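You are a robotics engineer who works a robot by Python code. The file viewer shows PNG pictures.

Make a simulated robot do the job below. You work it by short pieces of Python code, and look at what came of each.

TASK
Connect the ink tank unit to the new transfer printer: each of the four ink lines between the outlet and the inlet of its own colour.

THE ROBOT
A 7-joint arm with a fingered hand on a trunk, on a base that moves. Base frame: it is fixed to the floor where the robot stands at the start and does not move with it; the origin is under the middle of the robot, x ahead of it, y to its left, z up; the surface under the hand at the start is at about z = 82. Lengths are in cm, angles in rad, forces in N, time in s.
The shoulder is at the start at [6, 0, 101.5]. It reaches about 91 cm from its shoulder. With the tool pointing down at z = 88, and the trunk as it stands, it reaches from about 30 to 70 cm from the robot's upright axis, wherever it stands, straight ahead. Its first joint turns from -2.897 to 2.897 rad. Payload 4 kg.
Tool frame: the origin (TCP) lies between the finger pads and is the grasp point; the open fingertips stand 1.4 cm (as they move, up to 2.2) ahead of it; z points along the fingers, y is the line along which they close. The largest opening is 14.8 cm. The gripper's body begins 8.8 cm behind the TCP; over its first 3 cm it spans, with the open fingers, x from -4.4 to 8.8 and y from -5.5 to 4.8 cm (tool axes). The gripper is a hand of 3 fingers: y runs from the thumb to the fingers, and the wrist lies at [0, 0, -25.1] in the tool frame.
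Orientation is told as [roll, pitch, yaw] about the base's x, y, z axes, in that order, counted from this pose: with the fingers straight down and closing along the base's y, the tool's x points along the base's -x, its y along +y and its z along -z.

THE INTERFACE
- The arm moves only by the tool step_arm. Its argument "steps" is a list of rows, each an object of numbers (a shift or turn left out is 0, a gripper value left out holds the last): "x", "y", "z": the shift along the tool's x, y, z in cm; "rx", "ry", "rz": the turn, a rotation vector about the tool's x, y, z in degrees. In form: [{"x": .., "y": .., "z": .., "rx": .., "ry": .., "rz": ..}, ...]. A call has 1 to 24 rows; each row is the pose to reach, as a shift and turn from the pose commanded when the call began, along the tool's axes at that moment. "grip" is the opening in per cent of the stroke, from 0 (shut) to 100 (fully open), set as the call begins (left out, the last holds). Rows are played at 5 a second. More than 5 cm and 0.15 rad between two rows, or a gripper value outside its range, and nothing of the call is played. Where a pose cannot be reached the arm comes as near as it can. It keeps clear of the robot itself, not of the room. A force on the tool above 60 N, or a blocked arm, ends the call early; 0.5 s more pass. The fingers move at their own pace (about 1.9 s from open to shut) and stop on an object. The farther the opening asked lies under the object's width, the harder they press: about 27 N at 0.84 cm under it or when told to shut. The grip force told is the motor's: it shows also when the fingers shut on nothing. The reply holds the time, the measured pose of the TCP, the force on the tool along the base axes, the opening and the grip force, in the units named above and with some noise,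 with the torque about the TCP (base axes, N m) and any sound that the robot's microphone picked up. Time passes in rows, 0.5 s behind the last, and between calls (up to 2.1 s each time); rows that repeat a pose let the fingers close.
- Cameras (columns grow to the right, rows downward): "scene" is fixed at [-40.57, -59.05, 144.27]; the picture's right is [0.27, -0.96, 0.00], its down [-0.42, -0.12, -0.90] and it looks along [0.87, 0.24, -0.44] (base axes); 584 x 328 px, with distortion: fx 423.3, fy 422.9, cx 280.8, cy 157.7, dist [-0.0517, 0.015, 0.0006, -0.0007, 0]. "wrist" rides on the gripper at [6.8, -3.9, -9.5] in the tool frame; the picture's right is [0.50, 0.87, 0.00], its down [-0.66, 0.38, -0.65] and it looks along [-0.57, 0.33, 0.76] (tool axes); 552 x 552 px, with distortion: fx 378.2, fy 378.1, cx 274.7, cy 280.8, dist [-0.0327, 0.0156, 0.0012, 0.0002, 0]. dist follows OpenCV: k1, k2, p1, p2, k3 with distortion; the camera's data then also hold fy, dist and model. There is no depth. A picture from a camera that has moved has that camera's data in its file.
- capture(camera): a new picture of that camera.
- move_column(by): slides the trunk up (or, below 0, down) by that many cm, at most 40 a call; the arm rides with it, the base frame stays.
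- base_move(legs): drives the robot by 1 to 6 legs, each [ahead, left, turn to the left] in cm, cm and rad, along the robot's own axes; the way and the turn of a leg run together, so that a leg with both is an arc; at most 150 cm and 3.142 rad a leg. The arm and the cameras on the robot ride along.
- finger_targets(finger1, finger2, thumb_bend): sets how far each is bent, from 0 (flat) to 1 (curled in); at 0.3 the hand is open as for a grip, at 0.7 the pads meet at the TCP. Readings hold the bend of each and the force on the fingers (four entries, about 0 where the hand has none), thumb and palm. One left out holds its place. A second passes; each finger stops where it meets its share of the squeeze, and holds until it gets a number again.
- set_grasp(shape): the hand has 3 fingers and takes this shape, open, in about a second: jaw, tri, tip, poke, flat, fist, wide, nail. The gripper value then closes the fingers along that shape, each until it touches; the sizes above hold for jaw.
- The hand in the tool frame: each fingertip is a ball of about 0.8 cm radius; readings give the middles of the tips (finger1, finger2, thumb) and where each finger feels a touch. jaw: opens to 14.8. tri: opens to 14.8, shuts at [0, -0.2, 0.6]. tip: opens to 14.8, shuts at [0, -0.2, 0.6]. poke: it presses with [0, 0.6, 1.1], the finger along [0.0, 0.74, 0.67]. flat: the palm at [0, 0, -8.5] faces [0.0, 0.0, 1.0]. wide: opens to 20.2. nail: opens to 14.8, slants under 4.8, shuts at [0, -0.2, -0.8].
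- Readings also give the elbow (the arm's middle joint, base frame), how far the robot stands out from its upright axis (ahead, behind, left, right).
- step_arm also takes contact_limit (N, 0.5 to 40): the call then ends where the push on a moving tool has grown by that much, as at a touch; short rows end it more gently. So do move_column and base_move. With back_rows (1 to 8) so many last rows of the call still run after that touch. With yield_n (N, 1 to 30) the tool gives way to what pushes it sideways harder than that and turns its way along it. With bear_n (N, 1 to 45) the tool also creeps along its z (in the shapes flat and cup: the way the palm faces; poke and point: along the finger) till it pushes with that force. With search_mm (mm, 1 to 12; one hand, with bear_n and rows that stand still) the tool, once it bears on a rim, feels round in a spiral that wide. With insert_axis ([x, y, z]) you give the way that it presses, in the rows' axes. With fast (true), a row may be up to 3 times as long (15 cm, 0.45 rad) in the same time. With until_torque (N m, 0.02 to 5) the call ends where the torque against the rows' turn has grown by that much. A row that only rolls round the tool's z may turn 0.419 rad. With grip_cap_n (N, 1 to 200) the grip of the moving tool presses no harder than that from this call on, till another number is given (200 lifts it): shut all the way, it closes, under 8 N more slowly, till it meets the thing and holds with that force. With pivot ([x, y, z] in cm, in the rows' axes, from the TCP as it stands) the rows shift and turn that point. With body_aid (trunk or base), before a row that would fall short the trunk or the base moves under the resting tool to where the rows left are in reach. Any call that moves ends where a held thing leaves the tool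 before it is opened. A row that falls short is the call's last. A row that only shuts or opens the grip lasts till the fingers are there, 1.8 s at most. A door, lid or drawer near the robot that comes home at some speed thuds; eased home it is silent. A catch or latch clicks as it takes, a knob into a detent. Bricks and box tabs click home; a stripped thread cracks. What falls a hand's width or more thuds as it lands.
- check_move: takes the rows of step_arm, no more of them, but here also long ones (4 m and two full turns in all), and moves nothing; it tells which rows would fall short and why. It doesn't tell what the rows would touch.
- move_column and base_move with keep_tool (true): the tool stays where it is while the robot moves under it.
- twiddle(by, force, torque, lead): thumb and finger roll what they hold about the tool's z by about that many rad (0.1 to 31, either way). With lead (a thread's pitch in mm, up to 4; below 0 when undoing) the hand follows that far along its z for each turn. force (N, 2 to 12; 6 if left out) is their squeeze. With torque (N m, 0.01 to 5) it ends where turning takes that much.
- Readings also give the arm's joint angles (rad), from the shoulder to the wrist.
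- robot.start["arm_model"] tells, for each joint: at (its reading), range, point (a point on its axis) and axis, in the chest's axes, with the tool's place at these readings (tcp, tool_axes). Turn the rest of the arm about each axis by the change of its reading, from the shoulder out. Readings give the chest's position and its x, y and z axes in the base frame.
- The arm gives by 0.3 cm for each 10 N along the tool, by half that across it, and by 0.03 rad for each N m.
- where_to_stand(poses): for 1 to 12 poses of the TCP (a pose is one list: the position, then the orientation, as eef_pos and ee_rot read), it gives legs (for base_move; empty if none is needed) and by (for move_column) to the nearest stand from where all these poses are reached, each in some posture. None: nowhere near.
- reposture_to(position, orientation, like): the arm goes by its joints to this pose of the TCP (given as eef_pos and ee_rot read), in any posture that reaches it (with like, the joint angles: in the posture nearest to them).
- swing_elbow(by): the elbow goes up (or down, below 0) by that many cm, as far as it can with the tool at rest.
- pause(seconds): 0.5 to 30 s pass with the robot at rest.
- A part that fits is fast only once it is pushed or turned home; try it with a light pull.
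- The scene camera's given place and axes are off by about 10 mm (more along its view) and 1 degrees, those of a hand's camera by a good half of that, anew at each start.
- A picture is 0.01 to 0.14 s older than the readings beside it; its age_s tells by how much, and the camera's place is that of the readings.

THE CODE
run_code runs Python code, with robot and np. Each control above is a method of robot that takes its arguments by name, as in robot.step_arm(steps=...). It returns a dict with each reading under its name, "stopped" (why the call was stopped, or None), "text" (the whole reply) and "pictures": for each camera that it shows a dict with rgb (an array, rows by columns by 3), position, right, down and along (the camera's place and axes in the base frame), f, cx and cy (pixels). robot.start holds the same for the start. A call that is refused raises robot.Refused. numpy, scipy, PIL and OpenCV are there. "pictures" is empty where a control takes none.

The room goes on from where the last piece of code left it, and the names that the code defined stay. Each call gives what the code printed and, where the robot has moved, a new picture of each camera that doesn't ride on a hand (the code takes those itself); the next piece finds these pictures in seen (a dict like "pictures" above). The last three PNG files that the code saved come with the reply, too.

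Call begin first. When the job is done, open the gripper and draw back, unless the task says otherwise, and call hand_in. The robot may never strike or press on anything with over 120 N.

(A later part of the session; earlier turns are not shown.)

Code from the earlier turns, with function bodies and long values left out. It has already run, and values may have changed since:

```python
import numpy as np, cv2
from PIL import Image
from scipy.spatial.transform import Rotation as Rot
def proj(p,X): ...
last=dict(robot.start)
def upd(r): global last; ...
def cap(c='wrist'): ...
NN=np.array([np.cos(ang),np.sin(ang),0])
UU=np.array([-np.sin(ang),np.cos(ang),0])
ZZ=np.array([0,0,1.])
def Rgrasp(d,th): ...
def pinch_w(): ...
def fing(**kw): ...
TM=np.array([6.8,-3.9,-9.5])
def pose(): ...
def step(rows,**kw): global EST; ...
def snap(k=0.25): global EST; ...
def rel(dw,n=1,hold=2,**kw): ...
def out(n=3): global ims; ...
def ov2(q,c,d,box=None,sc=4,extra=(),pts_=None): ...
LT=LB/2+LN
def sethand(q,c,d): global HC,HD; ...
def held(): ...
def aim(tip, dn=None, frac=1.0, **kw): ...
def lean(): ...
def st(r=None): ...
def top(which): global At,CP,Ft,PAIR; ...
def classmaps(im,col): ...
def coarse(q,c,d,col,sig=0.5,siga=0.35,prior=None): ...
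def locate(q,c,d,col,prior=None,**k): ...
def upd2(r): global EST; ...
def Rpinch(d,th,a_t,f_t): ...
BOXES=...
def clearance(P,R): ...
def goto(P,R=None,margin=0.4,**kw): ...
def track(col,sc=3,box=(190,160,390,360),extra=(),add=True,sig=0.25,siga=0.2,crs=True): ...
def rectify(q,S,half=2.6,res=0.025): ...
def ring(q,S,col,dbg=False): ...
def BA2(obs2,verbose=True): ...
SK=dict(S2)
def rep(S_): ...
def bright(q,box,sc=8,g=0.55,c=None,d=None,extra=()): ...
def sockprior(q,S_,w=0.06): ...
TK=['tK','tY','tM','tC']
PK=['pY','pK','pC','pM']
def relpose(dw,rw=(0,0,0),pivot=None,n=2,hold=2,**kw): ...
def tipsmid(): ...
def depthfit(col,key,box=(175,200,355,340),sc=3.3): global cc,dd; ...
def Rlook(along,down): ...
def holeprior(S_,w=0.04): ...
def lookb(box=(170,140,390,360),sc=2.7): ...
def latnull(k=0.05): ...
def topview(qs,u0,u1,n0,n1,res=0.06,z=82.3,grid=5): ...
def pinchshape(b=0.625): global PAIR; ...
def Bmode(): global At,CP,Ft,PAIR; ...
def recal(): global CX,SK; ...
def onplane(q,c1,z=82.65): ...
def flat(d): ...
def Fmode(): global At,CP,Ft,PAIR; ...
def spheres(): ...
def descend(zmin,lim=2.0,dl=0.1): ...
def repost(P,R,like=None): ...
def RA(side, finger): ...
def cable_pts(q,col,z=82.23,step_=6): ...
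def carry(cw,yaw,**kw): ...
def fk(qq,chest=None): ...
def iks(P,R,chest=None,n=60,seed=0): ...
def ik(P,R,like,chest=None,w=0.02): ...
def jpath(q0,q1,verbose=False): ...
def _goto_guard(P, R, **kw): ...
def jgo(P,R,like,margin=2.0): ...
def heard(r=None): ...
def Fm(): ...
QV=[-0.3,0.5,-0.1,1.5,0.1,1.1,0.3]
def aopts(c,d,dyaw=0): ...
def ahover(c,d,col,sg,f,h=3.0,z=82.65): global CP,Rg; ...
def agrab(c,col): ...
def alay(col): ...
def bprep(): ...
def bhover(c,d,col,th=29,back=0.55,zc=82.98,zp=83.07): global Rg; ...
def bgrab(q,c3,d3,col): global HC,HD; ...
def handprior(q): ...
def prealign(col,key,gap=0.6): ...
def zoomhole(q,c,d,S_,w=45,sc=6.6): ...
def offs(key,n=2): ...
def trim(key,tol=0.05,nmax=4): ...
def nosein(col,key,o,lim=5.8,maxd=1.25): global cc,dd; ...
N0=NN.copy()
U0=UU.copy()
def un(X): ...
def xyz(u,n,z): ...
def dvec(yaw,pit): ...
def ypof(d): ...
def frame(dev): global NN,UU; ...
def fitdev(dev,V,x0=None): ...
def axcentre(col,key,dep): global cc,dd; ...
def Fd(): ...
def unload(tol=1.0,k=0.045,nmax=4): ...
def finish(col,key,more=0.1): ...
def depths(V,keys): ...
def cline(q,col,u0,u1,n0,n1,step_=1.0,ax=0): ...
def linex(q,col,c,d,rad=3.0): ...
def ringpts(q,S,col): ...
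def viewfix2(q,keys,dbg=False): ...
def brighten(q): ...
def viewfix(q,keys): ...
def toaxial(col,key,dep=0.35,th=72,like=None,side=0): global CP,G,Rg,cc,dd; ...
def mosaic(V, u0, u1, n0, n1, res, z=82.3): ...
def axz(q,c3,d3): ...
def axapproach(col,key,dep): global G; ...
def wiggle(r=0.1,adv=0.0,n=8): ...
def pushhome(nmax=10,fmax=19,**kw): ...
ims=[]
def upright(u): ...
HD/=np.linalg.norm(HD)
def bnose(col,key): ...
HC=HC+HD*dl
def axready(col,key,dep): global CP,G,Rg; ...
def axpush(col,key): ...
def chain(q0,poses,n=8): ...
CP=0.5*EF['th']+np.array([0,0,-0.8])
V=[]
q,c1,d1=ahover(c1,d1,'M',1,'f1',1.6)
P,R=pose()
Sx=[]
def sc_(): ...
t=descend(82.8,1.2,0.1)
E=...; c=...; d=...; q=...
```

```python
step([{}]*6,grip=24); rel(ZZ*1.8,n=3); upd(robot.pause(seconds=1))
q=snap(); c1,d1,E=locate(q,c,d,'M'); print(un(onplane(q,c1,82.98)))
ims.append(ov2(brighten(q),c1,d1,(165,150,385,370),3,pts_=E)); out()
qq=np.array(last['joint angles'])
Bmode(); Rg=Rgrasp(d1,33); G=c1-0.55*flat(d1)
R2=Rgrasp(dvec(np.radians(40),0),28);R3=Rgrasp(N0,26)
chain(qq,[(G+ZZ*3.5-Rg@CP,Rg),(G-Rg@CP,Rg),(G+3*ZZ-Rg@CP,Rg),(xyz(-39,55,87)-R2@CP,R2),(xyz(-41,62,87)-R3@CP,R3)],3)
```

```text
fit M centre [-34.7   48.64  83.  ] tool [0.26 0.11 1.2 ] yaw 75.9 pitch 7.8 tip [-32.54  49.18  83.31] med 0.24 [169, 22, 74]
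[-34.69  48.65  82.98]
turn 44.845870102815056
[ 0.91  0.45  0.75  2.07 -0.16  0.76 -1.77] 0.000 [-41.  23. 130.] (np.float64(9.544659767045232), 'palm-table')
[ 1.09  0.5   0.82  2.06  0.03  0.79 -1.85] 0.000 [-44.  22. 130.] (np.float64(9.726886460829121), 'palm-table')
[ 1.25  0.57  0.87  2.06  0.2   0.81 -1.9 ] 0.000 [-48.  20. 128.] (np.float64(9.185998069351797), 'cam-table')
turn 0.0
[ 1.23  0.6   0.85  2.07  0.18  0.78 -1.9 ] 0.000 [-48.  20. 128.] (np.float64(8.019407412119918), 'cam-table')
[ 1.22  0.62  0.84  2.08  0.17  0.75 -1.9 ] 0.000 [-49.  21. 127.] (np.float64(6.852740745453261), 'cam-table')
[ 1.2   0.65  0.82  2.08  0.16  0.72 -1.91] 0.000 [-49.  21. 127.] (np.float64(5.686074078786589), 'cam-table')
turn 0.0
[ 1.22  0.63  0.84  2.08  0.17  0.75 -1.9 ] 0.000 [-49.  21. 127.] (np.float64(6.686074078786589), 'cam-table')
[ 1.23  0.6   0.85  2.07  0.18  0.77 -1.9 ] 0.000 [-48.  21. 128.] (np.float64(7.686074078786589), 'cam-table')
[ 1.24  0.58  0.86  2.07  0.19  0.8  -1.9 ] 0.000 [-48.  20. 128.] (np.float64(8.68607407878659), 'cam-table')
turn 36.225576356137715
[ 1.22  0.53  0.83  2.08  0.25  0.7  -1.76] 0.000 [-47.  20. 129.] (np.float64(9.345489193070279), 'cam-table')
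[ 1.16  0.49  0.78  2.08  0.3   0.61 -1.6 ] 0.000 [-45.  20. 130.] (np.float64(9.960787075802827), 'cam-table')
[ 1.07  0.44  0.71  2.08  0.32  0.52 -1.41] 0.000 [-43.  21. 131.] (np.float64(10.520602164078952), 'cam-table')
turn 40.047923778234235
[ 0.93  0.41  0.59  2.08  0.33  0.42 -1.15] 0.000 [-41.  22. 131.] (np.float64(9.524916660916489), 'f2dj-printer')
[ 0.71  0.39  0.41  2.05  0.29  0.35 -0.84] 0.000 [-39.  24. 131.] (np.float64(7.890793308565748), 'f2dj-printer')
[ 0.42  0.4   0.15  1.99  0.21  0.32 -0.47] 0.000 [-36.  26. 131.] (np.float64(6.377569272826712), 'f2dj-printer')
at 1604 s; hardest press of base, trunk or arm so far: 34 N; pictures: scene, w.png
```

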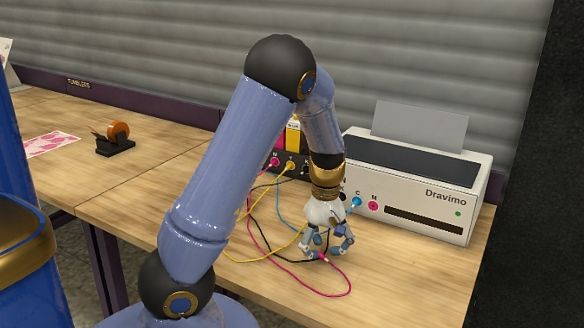

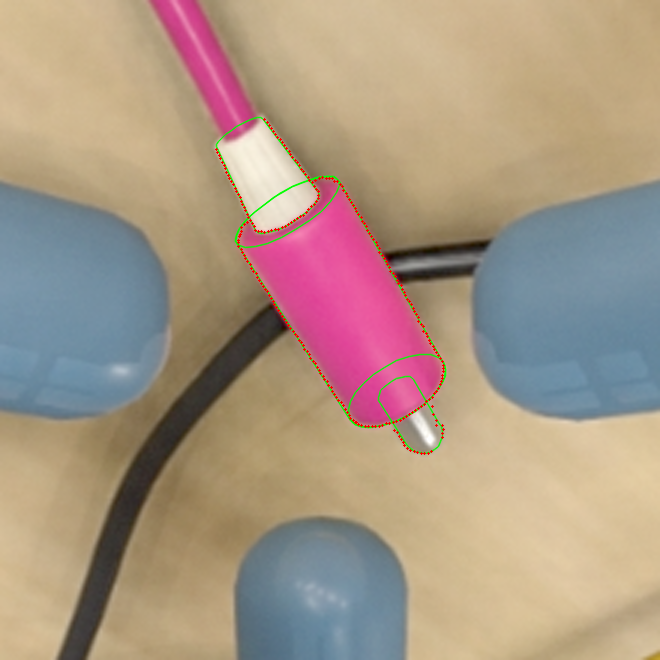

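```python
bprep(); q,c3,d3=bhover(c1,d1,'M',th=34,back=0.55,zc=83.0,zp=83.08); axz(q,c3,d3); print(clearance(*pose())); out()
```

```text
goto [-34.73  48.92  89.2 ] err 0.12 cm 0.0 deg stop  F(u,n,z) [-0.05 -0.3   0.4 ] []
{'finger1': 0.625, 'finger2': 0.625, 'thumb_bend': 1.0} -> [0.62, 0.62, 1.0] [[2.0, 1.08, 0.58], [-1.93, 1.12, 0.72], [0.03, 2.62, -3.27]] [0.0, 0.1, 0.0, 0.0, 0.1, 0.0] gf 0.1 F [0.3, 0.2, 0.2] None
goto [-36.12  48.28  86.61] err 0.20 cm 0.3 deg stop  F(u,n,z) [-0.05 -0.01  0.03] []
fit M centre [-34.5   48.81  82.77] tool [-0.12 -0.72  4.2 ] yaw 76.6 pitch 8.5 tip [-32.33  49.33  83.1 ] med 0.25 [141, 19, 57]
on plane [-34.7   48.59  83.  ]
goto [-36.12  48.25  84.29] err 0.12 cm 0.2 deg stop  F(u,n,z) [-0.2   0.12 -0.84] []
fit M centre [-34.48  48.87  82.84] tool [-0.26  0.65  2.2 ] yaw 76.8 pitch 8.3 tip [-32.32  49.38  83.17] med 0.22 [119, 0, 62]
on plane [-34.67  48.66  83.  ]
goto [-36.1   48.32  83.19] err 0.14 cm 0.3 deg stop  F(u,n,z) [-0.07 -0.03 -0.22] []
t 1616.2 pinch [-35.22  48.56  83.08] F [-0.07 -0.03 -0.22] op 3.62 gf 0.0 tips [[2.0, 1.08, 0.58], [-1.93, 1.12, 0.72], [-0.03, 2.75, -3.81]] ff [0.1, 0.0, 0.0, 0.1, 0.0, 0.1] touch None stop  []
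fit M centre [-34.66  48.7   82.89] tool [0.   1.06 1.08] yaw 76.3 pitch 7.9 tip [-32.5   49.23  83.2 ] med 0.21 [130, 14, 69]
[1.15, 0.625, 0.75, 2.066, 0.236, 0.754, -1.984] [-48.35  22.01 126.78]
axis height at tips (tool z, want <=0.6): 0.72
(np.float64(5.648133191327631), 'cam-table')
at 1616 s; hardest press of base, trunk or arm so far: 34 N; pictures: scene, w.png
```

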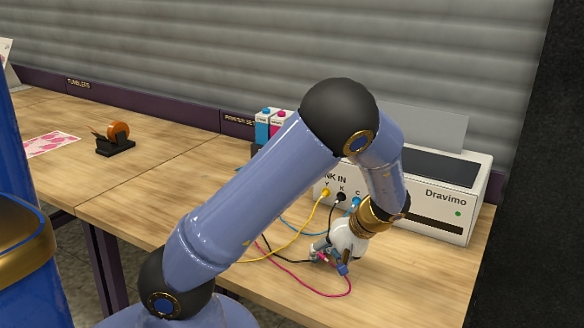

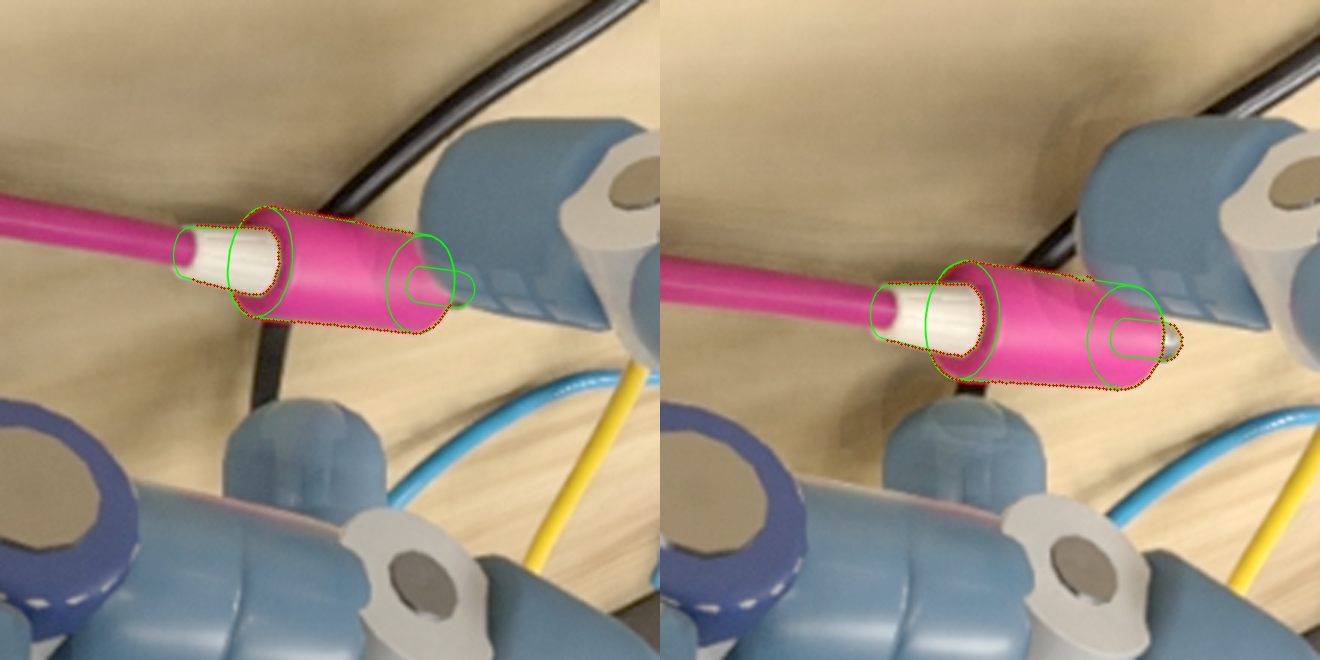

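```python
rel(-ZZ*0.1,n=1,hold=3); st()
q=snap(); c3,d3,E=locate(q,c3,d3,'M'); axz(q,c3,d3)
bgrab(q,c3,d3,'M'); upd(robot.pause(seconds=1)); q,c,d=track('M',crs=False); print(HC,HD); st(); out()
```

```text
t 1617.3 pinch [-35.22  48.58  82.96] F [0.7  0.1  0.17] op 3.63 gf 0.0 tips [[2.0, 1.08, 0.58], [-1.93, 1.12, 0.72], [-0.03, 2.75, -3.81]] ff [0.0, 0.1, 0.1, 0.0, 0.1, 0.0] touch None stop  []
fit M centre [-34.6   48.8   82.89] tool [-0.08  1.22  1.05] yaw 76.3 pitch 7.9 tip [-32.43  49.33  83.2 ] med 0.24 [133, 14, 68]
axis height at tips (tool z, want <=0.6): 0.61
{'finger1': 0.73, 'finger2': 0.73} -> [0.67, 0.67, 1.0] [[1.15, 0.57, 0.62], [-1.08, 0.47, 0.75], [0.1, 2.76, -3.96]] [11.6, 10.7, 0.0, 0.1, 0.1, 0.1] gf 11.4 F [0.8, 0.9, 8.1] None
t 1618.9 pinch [-35.24  48.57  82.97] F [0.43 0.61 7.53] op 3.76 gf 11.1 tips [[1.15, 0.57, 0.62], [-1.08, 0.47, 0.75], [0.1, 2.76, -3.96]] ff [12.1, 10.5, 0.0, 0.1, 0.0, 0.0] touch [[0.92, 0.31, 1.0], [-0.76, 0.35, 0.87], None] stop  []
t 1620.9 pinch [-35.26  48.57  84.46] F [ 0.24  0.3  -0.28] op 3.82 gf 7.8 tips [[1.16, 0.25, 0.56], [-1.15, 0.26, 0.63], [0.1, 2.76, -3.96]] ff [7.3, 7.4, 0.0, 0.0, 0.1, 0.0] touch [[0.58, 0.28, 0.62], [-0.65, 0.3, 0.56], None] stop  []
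fit M centre [-35.15  48.6   84.08] tool [-0.01  0.58  0.98] yaw 76.0 pitch 7.0 tip [-32.98  49.14  84.36] med 0.21 [53, 7, 72]
[-0.01  0.58  0.98] [-0.01  0.89  0.45]
fit M centre [-35.14  48.59  84.08] tool [-0.01  0.58  0.98] yaw 76.2 pitch 7.2 tip [-32.97  49.12  84.36] med 0.23 [53, 6, 72]
[-0.01  0.58  0.98] [-0.01  0.9   0.45]
t 1621.9 pinch [-35.25  48.55  84.46] F [-0.07  0.23  0.1 ] op 3.82 gf 7.4 tips [[1.16, 0.25, 0.56], [-1.15, 0.26, 0.63], [0.1, 2.76, -3.96]] ff [7.3, 7.3, 0.0, 0.1, 0.1, 0.0] touch [[0.62, 0.22, 0.59], [-0.6, 0.28, 0.64], None] stop  []
at 1622 s; hardest press of base, trunk or arm so far: 34 N; pictures: scene, w.png
```

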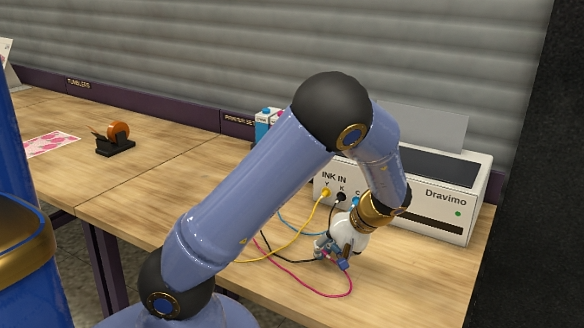

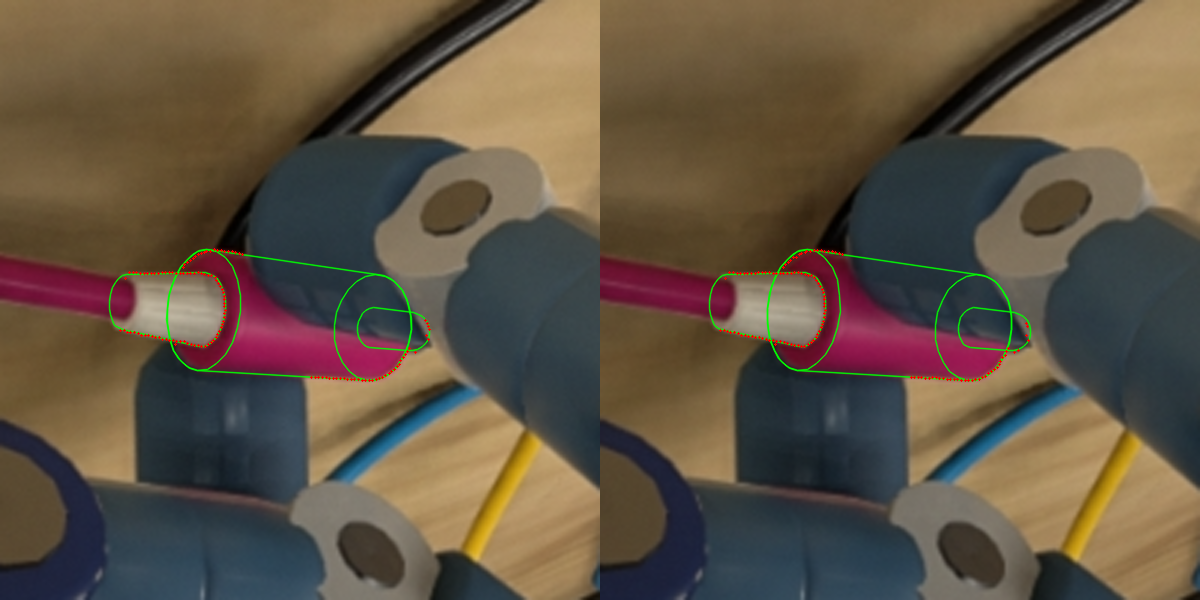

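```python
ims.clear()
carry(xyz(-37.5,51,86.2),np.radians(60)); q,c,d=track('M',crs=False,sc=2); print(HC,HD)
aim(xyz(-40,58,87),dvec(np.radians(30),0)); q,c,d=track('M',crs=False,sc=2); print(HC,HD,last['joint angles'],un(np.array(last['elbow'])))
frame('p'); S_=SK['pM']
aim(S_-NN*6+ZZ*0.5-UU*3); q,c,d=track('M',crs=False,sc=2); print(HC,HD,last['joint angles'],un(np.array(last['elbow']))); st()
P,R=pose()
for dep in (0,0.4,0.8): print(clearance(S_+NN*dep-R@(HC+HD*LT),R))
out()
```

```text
goto [-38.39  50.48  86.69] err 0.09 cm 0.4 deg stop  F(u,n,z) [0.19 0.39 0.52] []
fit M centre [-37.39  51.02  86.25] tool [0.01 0.66 1.  ] yaw 63.0 pitch 10.8 tip [-35.42  52.03  86.67] med 0.22 [43, 8, 72]
[0.01 0.66 1.  ] [0.05 0.92 0.39]
goto [-41.59  55.17  87.66] err 0.04 cm 0.3 deg stop  F(u,n,z) [-0.5   0.11 -0.35] []
fit M centre [-41.14  56.01  86.99] tool [-0.01  0.58  0.98] yaw 27.1 pitch -2.4 tip [-40.12  58.01  86.89] med 0.23 [47, 11, 71]
[-0.01  0.58  0.98] [-0.    0.9   0.43] [0.852, 0.365, 0.48, 2.058, 0.302, 0.51, -1.133] [-39.33  22.05 131.49]
goto [-41.74  60.95  87.59] err 0.10 cm 0.4 deg stop  F(u,n,z) [-0.58  0.09 -0.24] []
fit M centre [-41.71  61.91  86.95] tool [-0.01  0.57  0.98] yaw 1.3 pitch -0.2 tip [-41.66  64.16  86.94] med 0.23 [48, 11, 71]
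[-0.01  0.57  0.98] [0.01 0.9  0.44] [0.44, 0.393, 0.161, 1.988, 0.187, 0.34, -0.471] [-35.61  25.55 131.04]
t 1627.9 pinch [-41.71  61.87  87.35] F [-0.58  0.09 -0.24] op 3.85 gf 7.7 tips [[1.19, 0.22, 0.63], [-1.15, 0.26, 0.63], [0.1, 2.76, -3.96]] ff [7.3, 7.5, 0.0, 0.0, 0.1, 0.0] touch [[0.59, 0.16, 0.58], [-0.61, 0.32, 0.6], None] stop  []
(np.float64(1.2118597571421503), 'f2dj-printer')
(np.float64(0.8118799820431235), 'f2dj-printer')
(np.float64(0.4119002069440967), 'f2dj-printer')
at 1628 s; hardest press of base, trunk or arm so far: 34 N; pictures: scene, w.png
```

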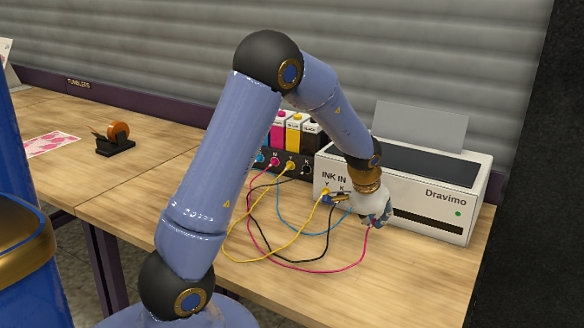

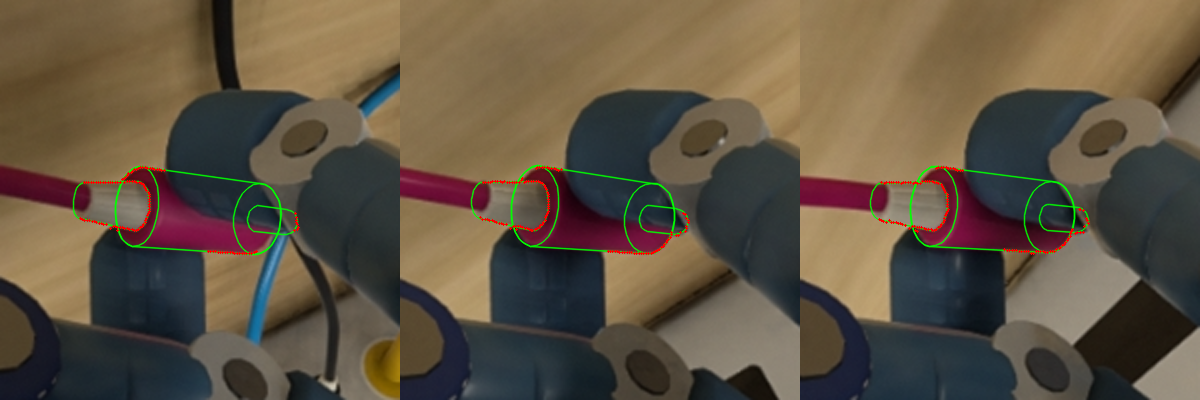

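```python
ims.clear(); S_=SK['pM']; bnose('M','pM')
```

```text
goto [-41.71  62.46  87.59] err 0.25 cm 0.3 deg stop  F(u,n,z) [-0.01 -0.1   0.1 ] []
goto [-38.69  64.43  87.09] err 0.07 cm 0.2 deg stop  F(u,n,z) [ 0.28  0.46 -0.01] []
[0.293, 0.457, 0.093, 1.895, 0.143, 0.351, -0.339]
fit M centre [-38.72  65.33  86.48] tool [-0.    0.56  0.98] yaw 1.0 pitch -0.1 tip [-38.68  67.58  86.47] med 0.23 [48, 5, 70]
[0.02 0.9  0.44]
goto [-38.68  66.28  87.09] err 0.26 cm 0.4 deg stop  F(u,n,z) [ 0.08  0.26 -0.64] []
   e [ 0.07 -0.    0.05] tip-socket [-0.15 -0.65 -0.09]
   e [ 0.07 -0.    0.03] tip-socket [-0.07 -0.65  0.  ]
   e [ 0.01 -0.   -0.01] tip-socket [ 0.07 -0.69  0.06]
   e [-0.06  0.    0.01] tip-socket [ 0.07 -0.67 -0.01]
[('pK', 25), ('pC', 75), ('pM', 30)]
(np.float64(1.8717086739824396), 'f1dj-printer')
push stopped in row 18: the force on the tool changed by as much as was asked; the commanded pose now lies on the row's line, as far along as the tool got [-1.08 -3.02  0.7 ] moved 1.35 []
  depth 0.38 yaw 2.9 pitch 2.6 fix [-0.11  0.   -0.02] F [-0.16 -1.29  0.19] ff [7.9, 8.2] tips [[1.27, 0.0, 0.62], [-1.16, 0.12, 0.55]] touch [[0.6, -0.02, 0.58], [-0.58, 0.12, 0.58], None] None []
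t 1638.1 pinch [-38.79  68.33  86.85] F [-0.16 -1.29  0.19] op 3.95 gf 8.4 tips [[1.27, 0.0, 0.62], [-1.16, 0.12, 0.55], [0.1, 2.76, -3.96]] ff [7.9, 8.2, 0.0, 0.1, 0.1, 0.1] touch [[0.6, -0.02, 0.58], [-0.58, 0.12, 0.58], None] stop  []
(np.float64(0.7336489776103008), 'f1dj-printer')
[-0.22  0.62  0.02]
[-0.43  1.67 -0.64]
at 1640 s; hardest press of base, trunk or arm so far: 34 N; pictures: scene, w.png
```

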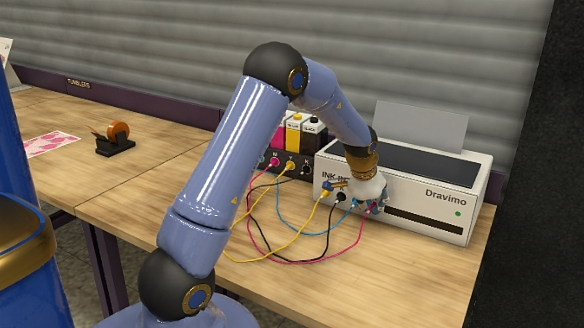

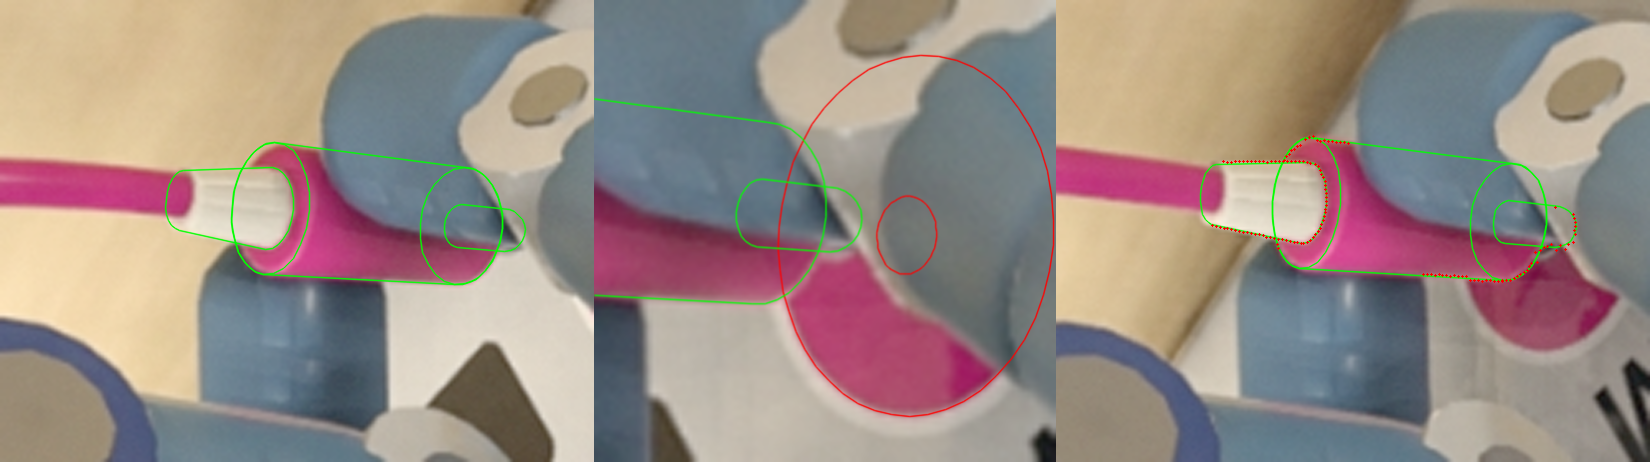

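```python
r=rel(NN*1.0,n=5,hold=0); print(Fd(),heard()); rel(-NN*0.6); st()
fing(finger1=0.655,finger2=0.655); upd(robot.pause(seconds=0.5)); depthfit('M','pM'); out()
```

```text
[-0.72 -6.65  0.8 ] []
t 1642.1 pinch [-38.72  68.49  86.85] F [-0.14 -1.67  0.04] op 3.95 gf 8.5 tips [[1.19, 0.03, 0.65], [-1.08, -0.02, 0.62], [0.1, 2.76, -3.96]] ff [8.0, 8.2, 0.0, 0.0, 0.0, 0.0] touch [[0.63, 0.0, 0.57], [-0.57, -0.03, 0.56], None] stop  []
{'finger1': 0.655, 'finger2': 0.655} -> [0.65, 0.65, 1.0] [[1.53, 0.83, 0.65], [-1.5, 0.86, 0.54], [-0.03, 2.82, -3.76]] [0.1, 0.0, 0.0, 0.0, 0.0, 0.0] gf 0.1 F [0.5, 0.2, -0.7] None
  depth 0.49 yaw 0.7 pitch 1.6 fix [-0.08  0.   -0.04] F [-0.12  0.1  -0.37] ff [0.0, 0.1] tips [[1.48, 0.95, 0.58], [-1.5, 0.86, 0.54]] touch None None []
at 1644 s; hardest press of base, trunk or arm so far: 34 N; pictures: scene, w.png
```

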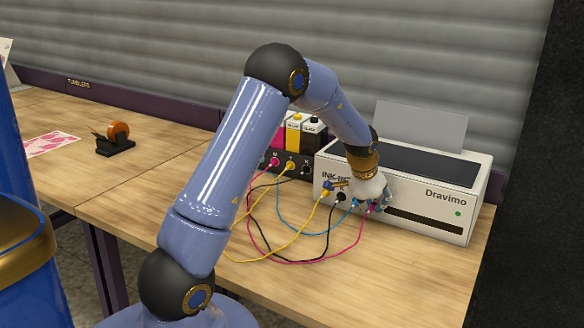

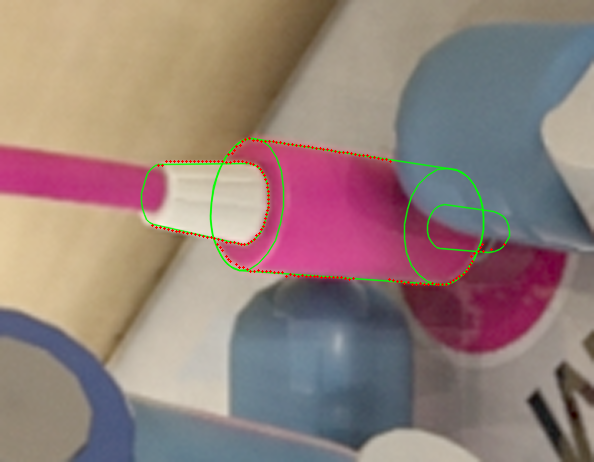

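```python
o=axready('M','pM',0.42); print(un(o)); out()
```

```text
{'finger1': 0.64, 'finger2': 0.64} -> [0.64, 0.64, 1.0] [[1.64, 1.05, 0.59], [-1.68, 0.97, 0.53], [-0.03, 2.82, -3.76]] [0.0, 0.1, 0.0, 0.0, 0.0, 0.0] gf 0.0 F [0.2, 0.1, -0.1] None
goto [-38.72  65.81  89.59] err 0.26 cm 0.1 deg stop  F(u,n,z) [ 0.43 -0.17  0.34] []
goto [-38.73  61.84  94.62] err 0.34 cm 0.1 deg stop  F(u,n,z) [ 0.03 -0.6  -0.12] []
repost None [0.147, 0.346, -0.202, 2.457, -0.422, -0.96, 1.258] elbow [-32.37  25.1  131.65]
goto [-38.72  63.98  92.06] err 0.26 cm 0.3 deg stop  F(u,n,z) [0.01 0.57 0.62] []
goto [-38.69  66.48  89.06] err 0.36 cm 0.1 deg stop  F(u,n,z) [-0.41  0.53 -0.27] []
goto [-38.69  66.98  86.56] err 0.15 cm 0.1 deg stop  F(u,n,z) [-0.07 -0.3   1.02] []
t 1655.3 pinch [-38.66  67.56  86.47] F [-0.07 -0.3   1.02] op 2.56 gf 0.1 tips [[1.85, 1.11, 0.63], [-1.81, 0.97, 0.55], [-0.05, -2.09, 0.55]] ff [0.0, 0.0, 0.0, 0.0, 0.0, 0.0] touch None stop  []
[-33.81  36.5  122.61] (np.float64(1.180952562757875), 'f1-printer')
fit M centre [-38.91  68.77  86.2 ] tool [-0.2   0.26  1.85] yaw 2.1 pitch 2.7 tip [-38.82  71.02  86.31] med 0.27 [142, 3, 52]
depth 0.90 [-0.03  0.    0.03]
pinch rel. socket (left,along,up) [ 0.09 -2.57  0.01]
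fit M centre [-38.89  68.71  86.22] tool [-0.24  0.14  1.82] yaw 1.4 pitch 2.3 tip [-38.84  70.96  86.31] med 0.28 [143, 6, 53]
depth 0.84 [-0.01  0.   -0.05]
pinch rel. socket (left,along,up) [ 0.02 -2.58  0.11]
[-0.01 -2.58  0.11]
at 1656 s; hardest press of base, trunk or arm so far: 34 N; pictures: scene
```

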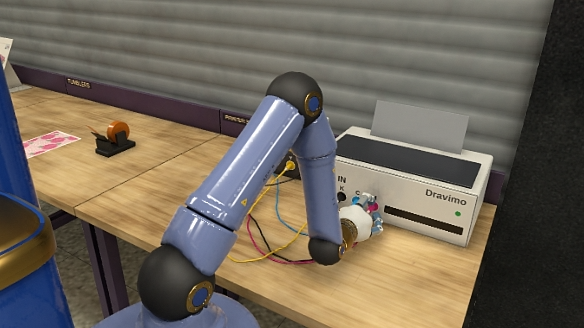

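View /tmp/w.png

```text
The path /tmp/w.png does not exist. Please provide a valid path.
```

```python
o=axcentre('M','pM',0.42); out()
```

```text
fit M centre [-38.9   68.72  86.22] tool [-0.25  0.14  1.84] yaw 1.7 pitch 2.5 tip [-38.83  70.97  86.32] med 0.28 [143, 5, 54]
depth 0.85 [-0.01  0.   -0.04]
pinch rel. socket (left,along,up) [ 0.02 -2.59  0.12]
at 1656 s; hardest press of base, trunk or arm so far: 34 N; pictures: w.png
```

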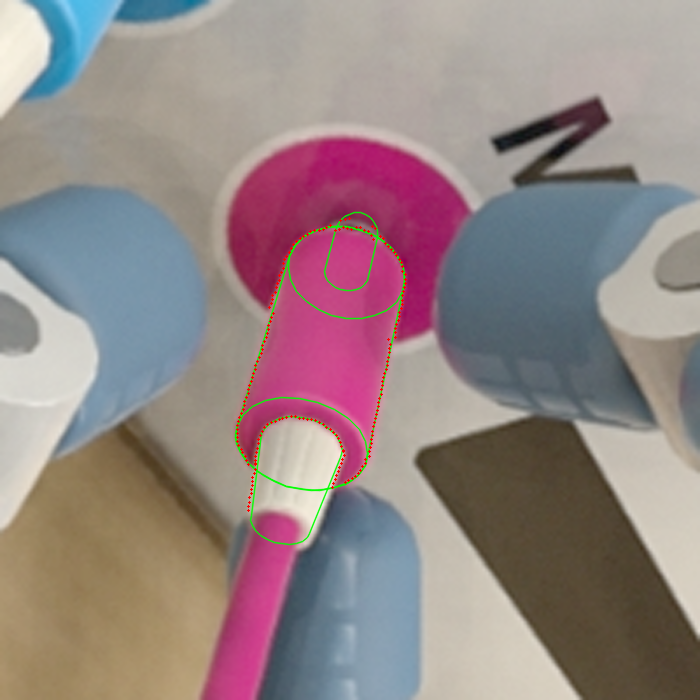

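```python
rel(-ZZ*0.07); ok=axpush('M','pM'); out()
```

```text
t 1659.7 pinch [-38.69  67.54  86.49] F [ 0.41 -0.25  0.36] op 0.58 gf 12.4 tips [[0.9, 0.56, 0.65], [-1.19, 0.55, 0.62], [-0.06, -1.1, 0.54]] ff [11.8, 11.2, 0.0, 0.0, 12.3, 0.1] touch [[0.44, 0.26, 0.61], [-0.59, 0.42, 0.51], [-0.02, -0.58, 0.62]] stop  []
0 n 66.57 [ 0.7  -2.75  0.24] [16.8, 16.2, 0.0, 0.0, 18.3, 0.0] []
1 n 66.61 [ 0.16 -5.5   0.08] [18.0, 17.0, 0.0, 0.0, 18.8, 0.0] []
2 n 66.78 [ 0.01 -9.28  0.62] [18.8, 17.9, 0.1, 0.0, 19.5, 0.0] []
3 n 66.78 [  0.11 -10.9    0.  ] [18.3, 18.1, 0.0, 0.1, 20.0, 0.0] []
4 n 66.84 [  0.27 -10.91  -0.72] [18.4, 18.5, 0.0, 0.0, 19.3, 0.0] []
5 n 67.04 [ 1.07 -8.45 -2.09] [17.8, 17.1, 0.1, 0.0, 18.8, 0.0] []
6 n 67.16 [  0.8  -10.35  -0.04] [18.5, 17.2, 0.1, 0.0, 18.6, 0.0] ['heard: snap']
True
more [  1.   -12.75  -0.92] []
   unloaded [ 0.76 -0.06 -0.07]
pull [-0.02  3.04  0.43] []
pull [0.04 4.97 0.49] []
   unloaded [-0.1   0.06  0.36]
fit M centre [-38.9   69.09  86.29] tool [-0.19  0.19  1.62] yaw 2.4 pitch 0.5 tip [-38.81  71.34  86.31] med 0.27 [143, 6, 50]
depth 1.22 [ 0.04 -0.    0.06]
goto [-38.63  66.3   87.5 ] err 0.20 cm 0.1 deg stop  F(u,n,z) [ 0.06 -0.3  -0.18] []
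goto [-38.67  64.01  93.53] err 0.22 cm 0.2 deg stop  F(u,n,z) [ 0.06 -0.11  0.4 ] []
at 1682 s; hardest press of base, trunk or arm so far: 34 N; pictures: scene, w.png
```

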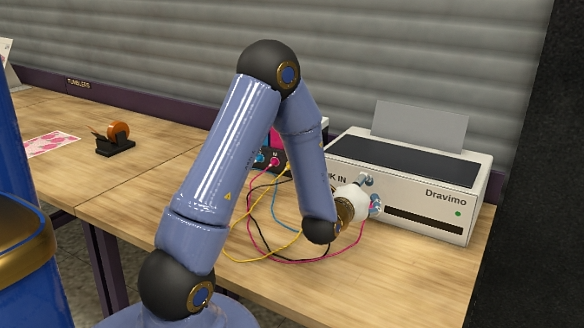

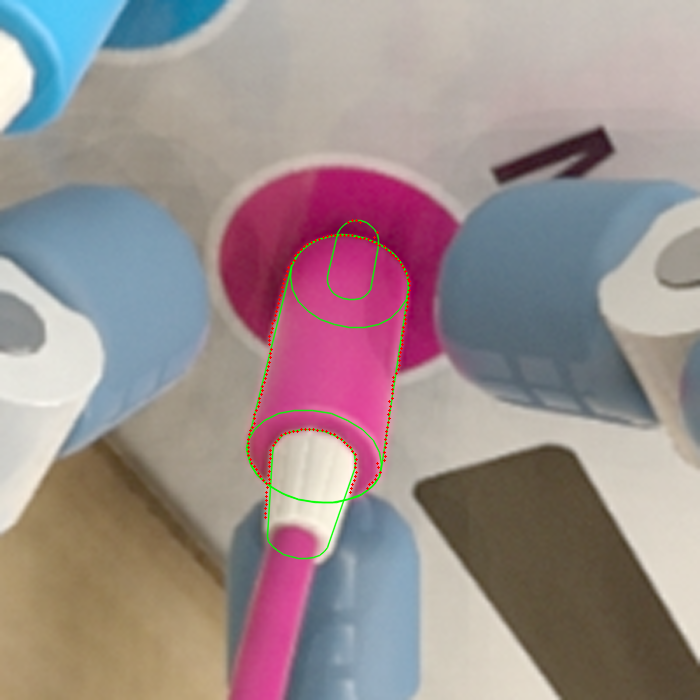

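```python
frame('none')
goto(pose()[0]-N0*0.5+ZZ*3); upright(-33)
print(BOXES,TM,LT); q=snap(); print(q['R'].T@q['along'],q['R'].T@q['right'],q['R'].T@q['down'],q['R'].T@(q['position']-q['P']))
```

```text
goto [-38.57  63.54  96.55] err 0.04 cm 0.4 deg stop  F(u,n,z) [ 0.31 -0.22  0.12] []
(4.42, 42, 97, ((np.float64(4.137411135475881), 'f1-printer'), np.float64(130.5504983838006), np.float64(92.01358084287698)))
repost None [0.035, -0.065, -0.077, 2.152, -0.009, 1.051, -0.101] elbow [-29.72  12.28 134.56]
{'tank': (array([-17.7,  78.1,  82. ]), array([  6.5,  93. , 102.5])), 'printer': (array([-63.5,  70. ,  82. ]), array([-20.6,  98. ,  98.5]))} [ 6.8 -3.9 -9.5] 2.25
[-0.56  0.33  0.76] [ 0.5   0.87 -0.  ] [-0.66  0.38 -0.65] [ 6.76 -3.89 -9.23]
at 1686 s; hardest press of base, trunk or arm so far: 34 N; pictures: scene
```

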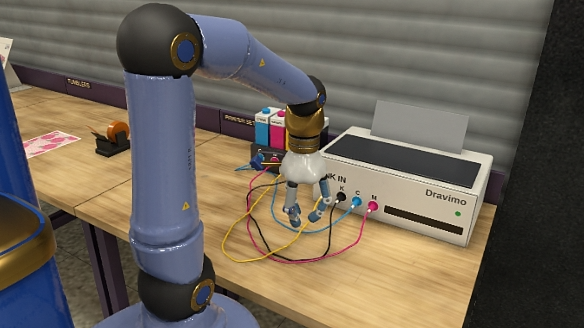

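```python
qref=snap()
def camq(P,R):
    q=dict(qref); A=R@qref['R'].T
    for k in ('right','down','along'): q[k]=A@qref[k]
    q['position']=P+A@(qref['position']-qref['P']); q['P']=P; q['R']=R; return q
def findview(keys,nface,zs,nit=6000,seed=0):
    rng=np.random.default_rng(seed); T=np.array([SK[k] for k in keys]); Tm=T.mean(0); res=[]
    for i in range(nit):
        yaw=rng.uniform(-np.pi,np.pi); tilt=rng.normal(0,0.25,2)
        R=Rot.from_rotvec(U0*tilt[0]+N0*tilt[1]).as_matrix()@Rgrasp(dvec(yaw,0),0)
        C=xyz(un(Tm)[0]+rng.uniform(-12,12),nface-rng.uniform(0,5),rng.uniform(*zs)); P=C-R@TM
        if P[2]<91.5: continue
        q=camq(P,R); dep=(T-C)@q['along']
        if dep.min()<3: continue
        uv=proj(q,T-N0*1.5)
        if uv.min()<35 or uv[:,0].max()>517 or uv[:,1].max()>165: continue
        cl=clearance(P,R)
        if cl[0]<2.2: continue
        dist=np.linalg.norm(T-C,axis=1).mean(); graze=np.degrees(np.arcsin((nface-un(C)[1])/dist))
        res.append((dist+0.5*graze,dist,graze,P,R,cl,yaw))
    res.sort(key=lambda r:r[0]); o=[]
    for r in res[:40]:
        q1,e=ik(r[3],r[4],QV)
        if e<1e-3 and fk(q1)[2][3][2]>112 and abs(q1[6])<2.7:
            o.append(r+(q1,)); print('dist %.1f graze %.1f'%r[1:3],un(r[3]),r[5],'yaw %.0f'%np.degrees(r[6]),q1)
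            if len(o)>4: break
    return o
VP=findview(PK,70.05,(99,110),40000)
print(); VT=findview(TK,78.7,(99,114),40000)
```

```text
dist 17.7 graze 0.5 [-30.83  63.95  92.56] (np.float64(2.55475718769475), 'thmid-printer') yaw -127 [-0.7   0.65 -0.87  1.59  0.27  0.92  2.07]
dist 17.3 graze 2.7 [-30.74  63.7   92.39] (np.float64(2.5129472507616013), 'thmid-printer') yaw -135 [-0.3   0.52 -0.56  1.63  0.54  0.95  1.9 ]
dist 19.1 graze 1.1 [-32.27  63.86  94.23] (np.float64(2.287128818711415), 'thmid-printer') yaw -135 [-0.23  0.52 -0.53  1.55  0.54  1.05  1.88]
dist 17.4 graze 4.8 [-33.66  63.89  91.53] (np.float64(2.870817285143434), 'f1mid-printer') yaw -111 [-0.15  0.48 -0.44  1.71  0.59  0.83  1.35]
dist 18.2 graze 3.2 [-34.73  62.99  92.69] (np.float64(2.395014474297185), 'cam-printer') yaw -107 [ 0.23  0.64 -0.24  1.48  0.82  1.29  1.1 ]

dist 22.3 graze 1.5 [-11.11  72.65  95.71] (np.float64(2.392613518757463), 'cam-tank') yaw -122 [-0.4   0.76 -0.37  1.08  0.52  1.1   2.12]
dist 21.8 graze 2.8 [-4.58 72.2  96.29] (np.float64(2.92377505718878), 'f1mid-tank') yaw -116 [-0.59  0.97 -0.44  0.66  0.21  1.37  2.37]
dist 22.1 graze 2.4 [-3.18 72.12 96.71] (np.float64(2.8139334496277284), 'thmid-tank') yaw -125 [-0.55  1.02 -0.4   0.52  0.22  1.45  2.55]
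dist 21.7 graze 4.4 [-7.37 71.61 96.12] (np.float64(2.6677679138566956), 'f1mid-tank') yaw -106 [-0.47  0.78 -0.35  1.01  0.42  1.15  1.97]
dist 23.5 graze 2.8 [-8.72 72.1  97.74] (np.float64(2.7331028920211535), 'f1mid-tank') yaw -115 [-0.35  0.72 -0.28  1.1   0.59  1.1   1.97]
at 1686 s; hardest press of base, trunk or arm so far: 34 N; pictures: none, as the robot has not moved
```

```python
ims.clear()
r=VP[0]; P,R=r[3],r[4]
goto(xyz(-32,50,98),Rgrasp(dvec(np.radians(-60),0),0)); goto(P-N0*8+ZZ*4,R); goto(P-N0*2+ZZ*1,R); goto(P,R,contact_limit=2)
print(last['joint angles'],un(np.array(last['elbow'])))
qp=snap(); qp2=snap()
uv=proj(qp,np.array([SK[k]-N0*1.5 for k in PK])); print(uv)
def crop(qs,keys,m=45,sc=4.5):
    uv=proj(qs[0],np.array([SK[k]-N0*1.5 for k in keys])); lo=np.maximum(uv.min(0)-m,0).astype(int); hi=np.minimum(uv.max(0)+m,552).astype(int)
    im=np.mean([q['rgb'].astype(float) for q in qs],0).astype(np.uint8)[lo[1]:hi[1],lo[0]:hi[0]]
    return cv2.resize(im,None,fx=sc,fy=sc,interpolation=cv2.INTER_CUBIC)
Image.fromarray(crop([qp,qp2],PK)).save('t.png'); Image.fromarray(qp['rgb']).save('w.png')
```

```text
goto [-32.  50.  98.] err 0.26 cm 0.4 deg stop  F(u,n,z) [ 0.43 -0.42  0.03] []
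goto [-30.83  55.95  96.56] err 0.14 cm 0.3 deg stop  F(u,n,z) [0.06 0.11 0.05] []
goto [-30.83  61.95  93.56] err 0.11 cm 0.4 deg stop  F(u,n,z) [-0.09  0.62 -0.47] []
goto [-30.83  63.95  92.56] err 0.13 cm 0.3 deg stop  F(u,n,z) [ 0.04 -0.2   0.03] []
[-0.234, 0.501, -0.18, 1.588, -0.253, 0.918, 2.445] [-25.65  29.59 128.8 ]
[[ 71.37 138.93]
 [188.48 115.29]
 [296.73  94.27]
 [395.95  75.7 ]]
at 1697 s; hardest press of base, trunk or arm so far: 34 N; pictures: scene, t.png, w.png
```

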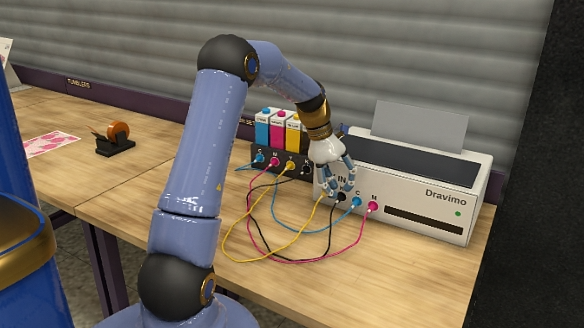

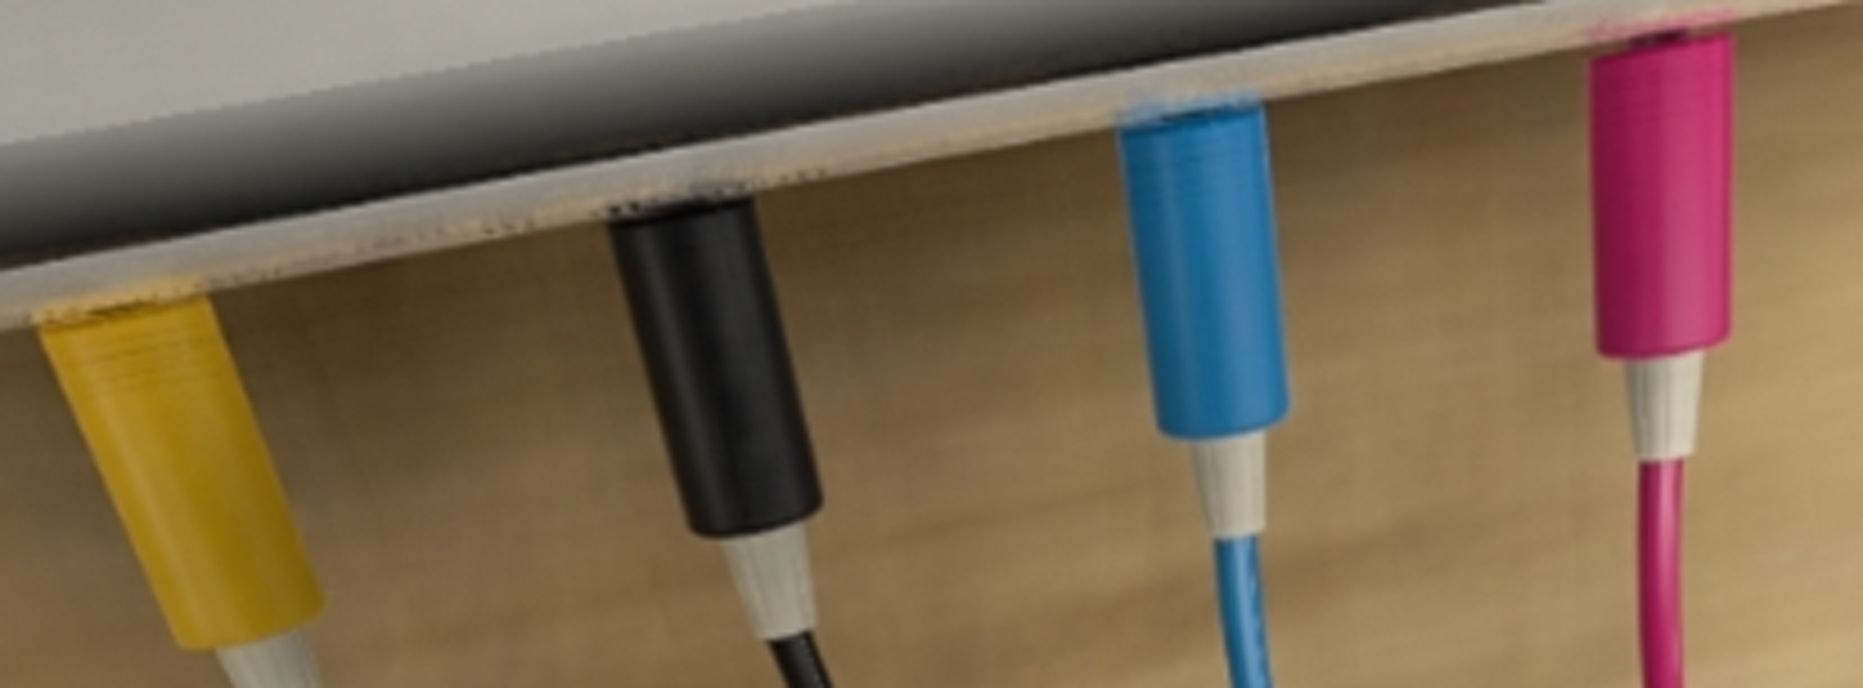

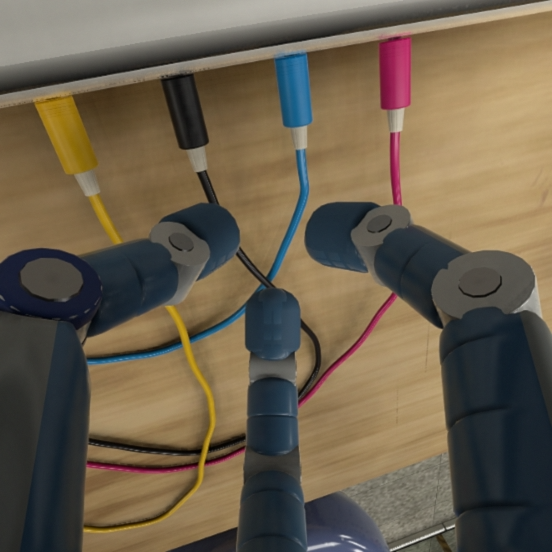

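```python
goto(pose()[0]-N0*5+ZZ*4)
r=VT[3]; P,R=r[3],r[4]
goto(xyz(-7.4,60,100),R); goto(P-N0*3+ZZ*1.5,R); print(last['joint angles'],un(np.array(last['elbow'])))
qt0=snap()
goto(P+N0*0.3,R,contact_limit=2); print(clearance(*pose()))
qt=snap(); qt2=snap()
Image.fromarray(crop([qt,qt2],TK,m=40,sc=4.3)).save('t.png'); Image.fromarray(qt['rgb']).save('w.png')
```

```text
goto [-30.89  58.91  96.55] err 0.05 cm 0.2 deg stop  F(u,n,z) [-0.65 -0.97  0.53] []
goto [ -7.4  60.  100. ] err 0.19 cm 0.2 deg stop  F(u,n,z) [ 1.01 -0.16 -0.01] []
goto [-7.37 68.61 97.62] err 0.07 cm 0.3 deg stop  F(u,n,z) [0.43 0.46 0.54] []
[-0.29, 0.646, 0.038, 1.168, 0.108, 1.068, 2.128] [-22.67  32.81 125.78]
goto [-7.37 71.91 96.12] err 0.13 cm 0.2 deg stop  F(u,n,z) [-0.2   0.44  0.12] []
(np.float64(2.3700918353223157), 'f1mid-tank')
at 1703 s; hardest press of base, trunk or arm so far: 34 N; pictures: scene, t.png, w.png
```

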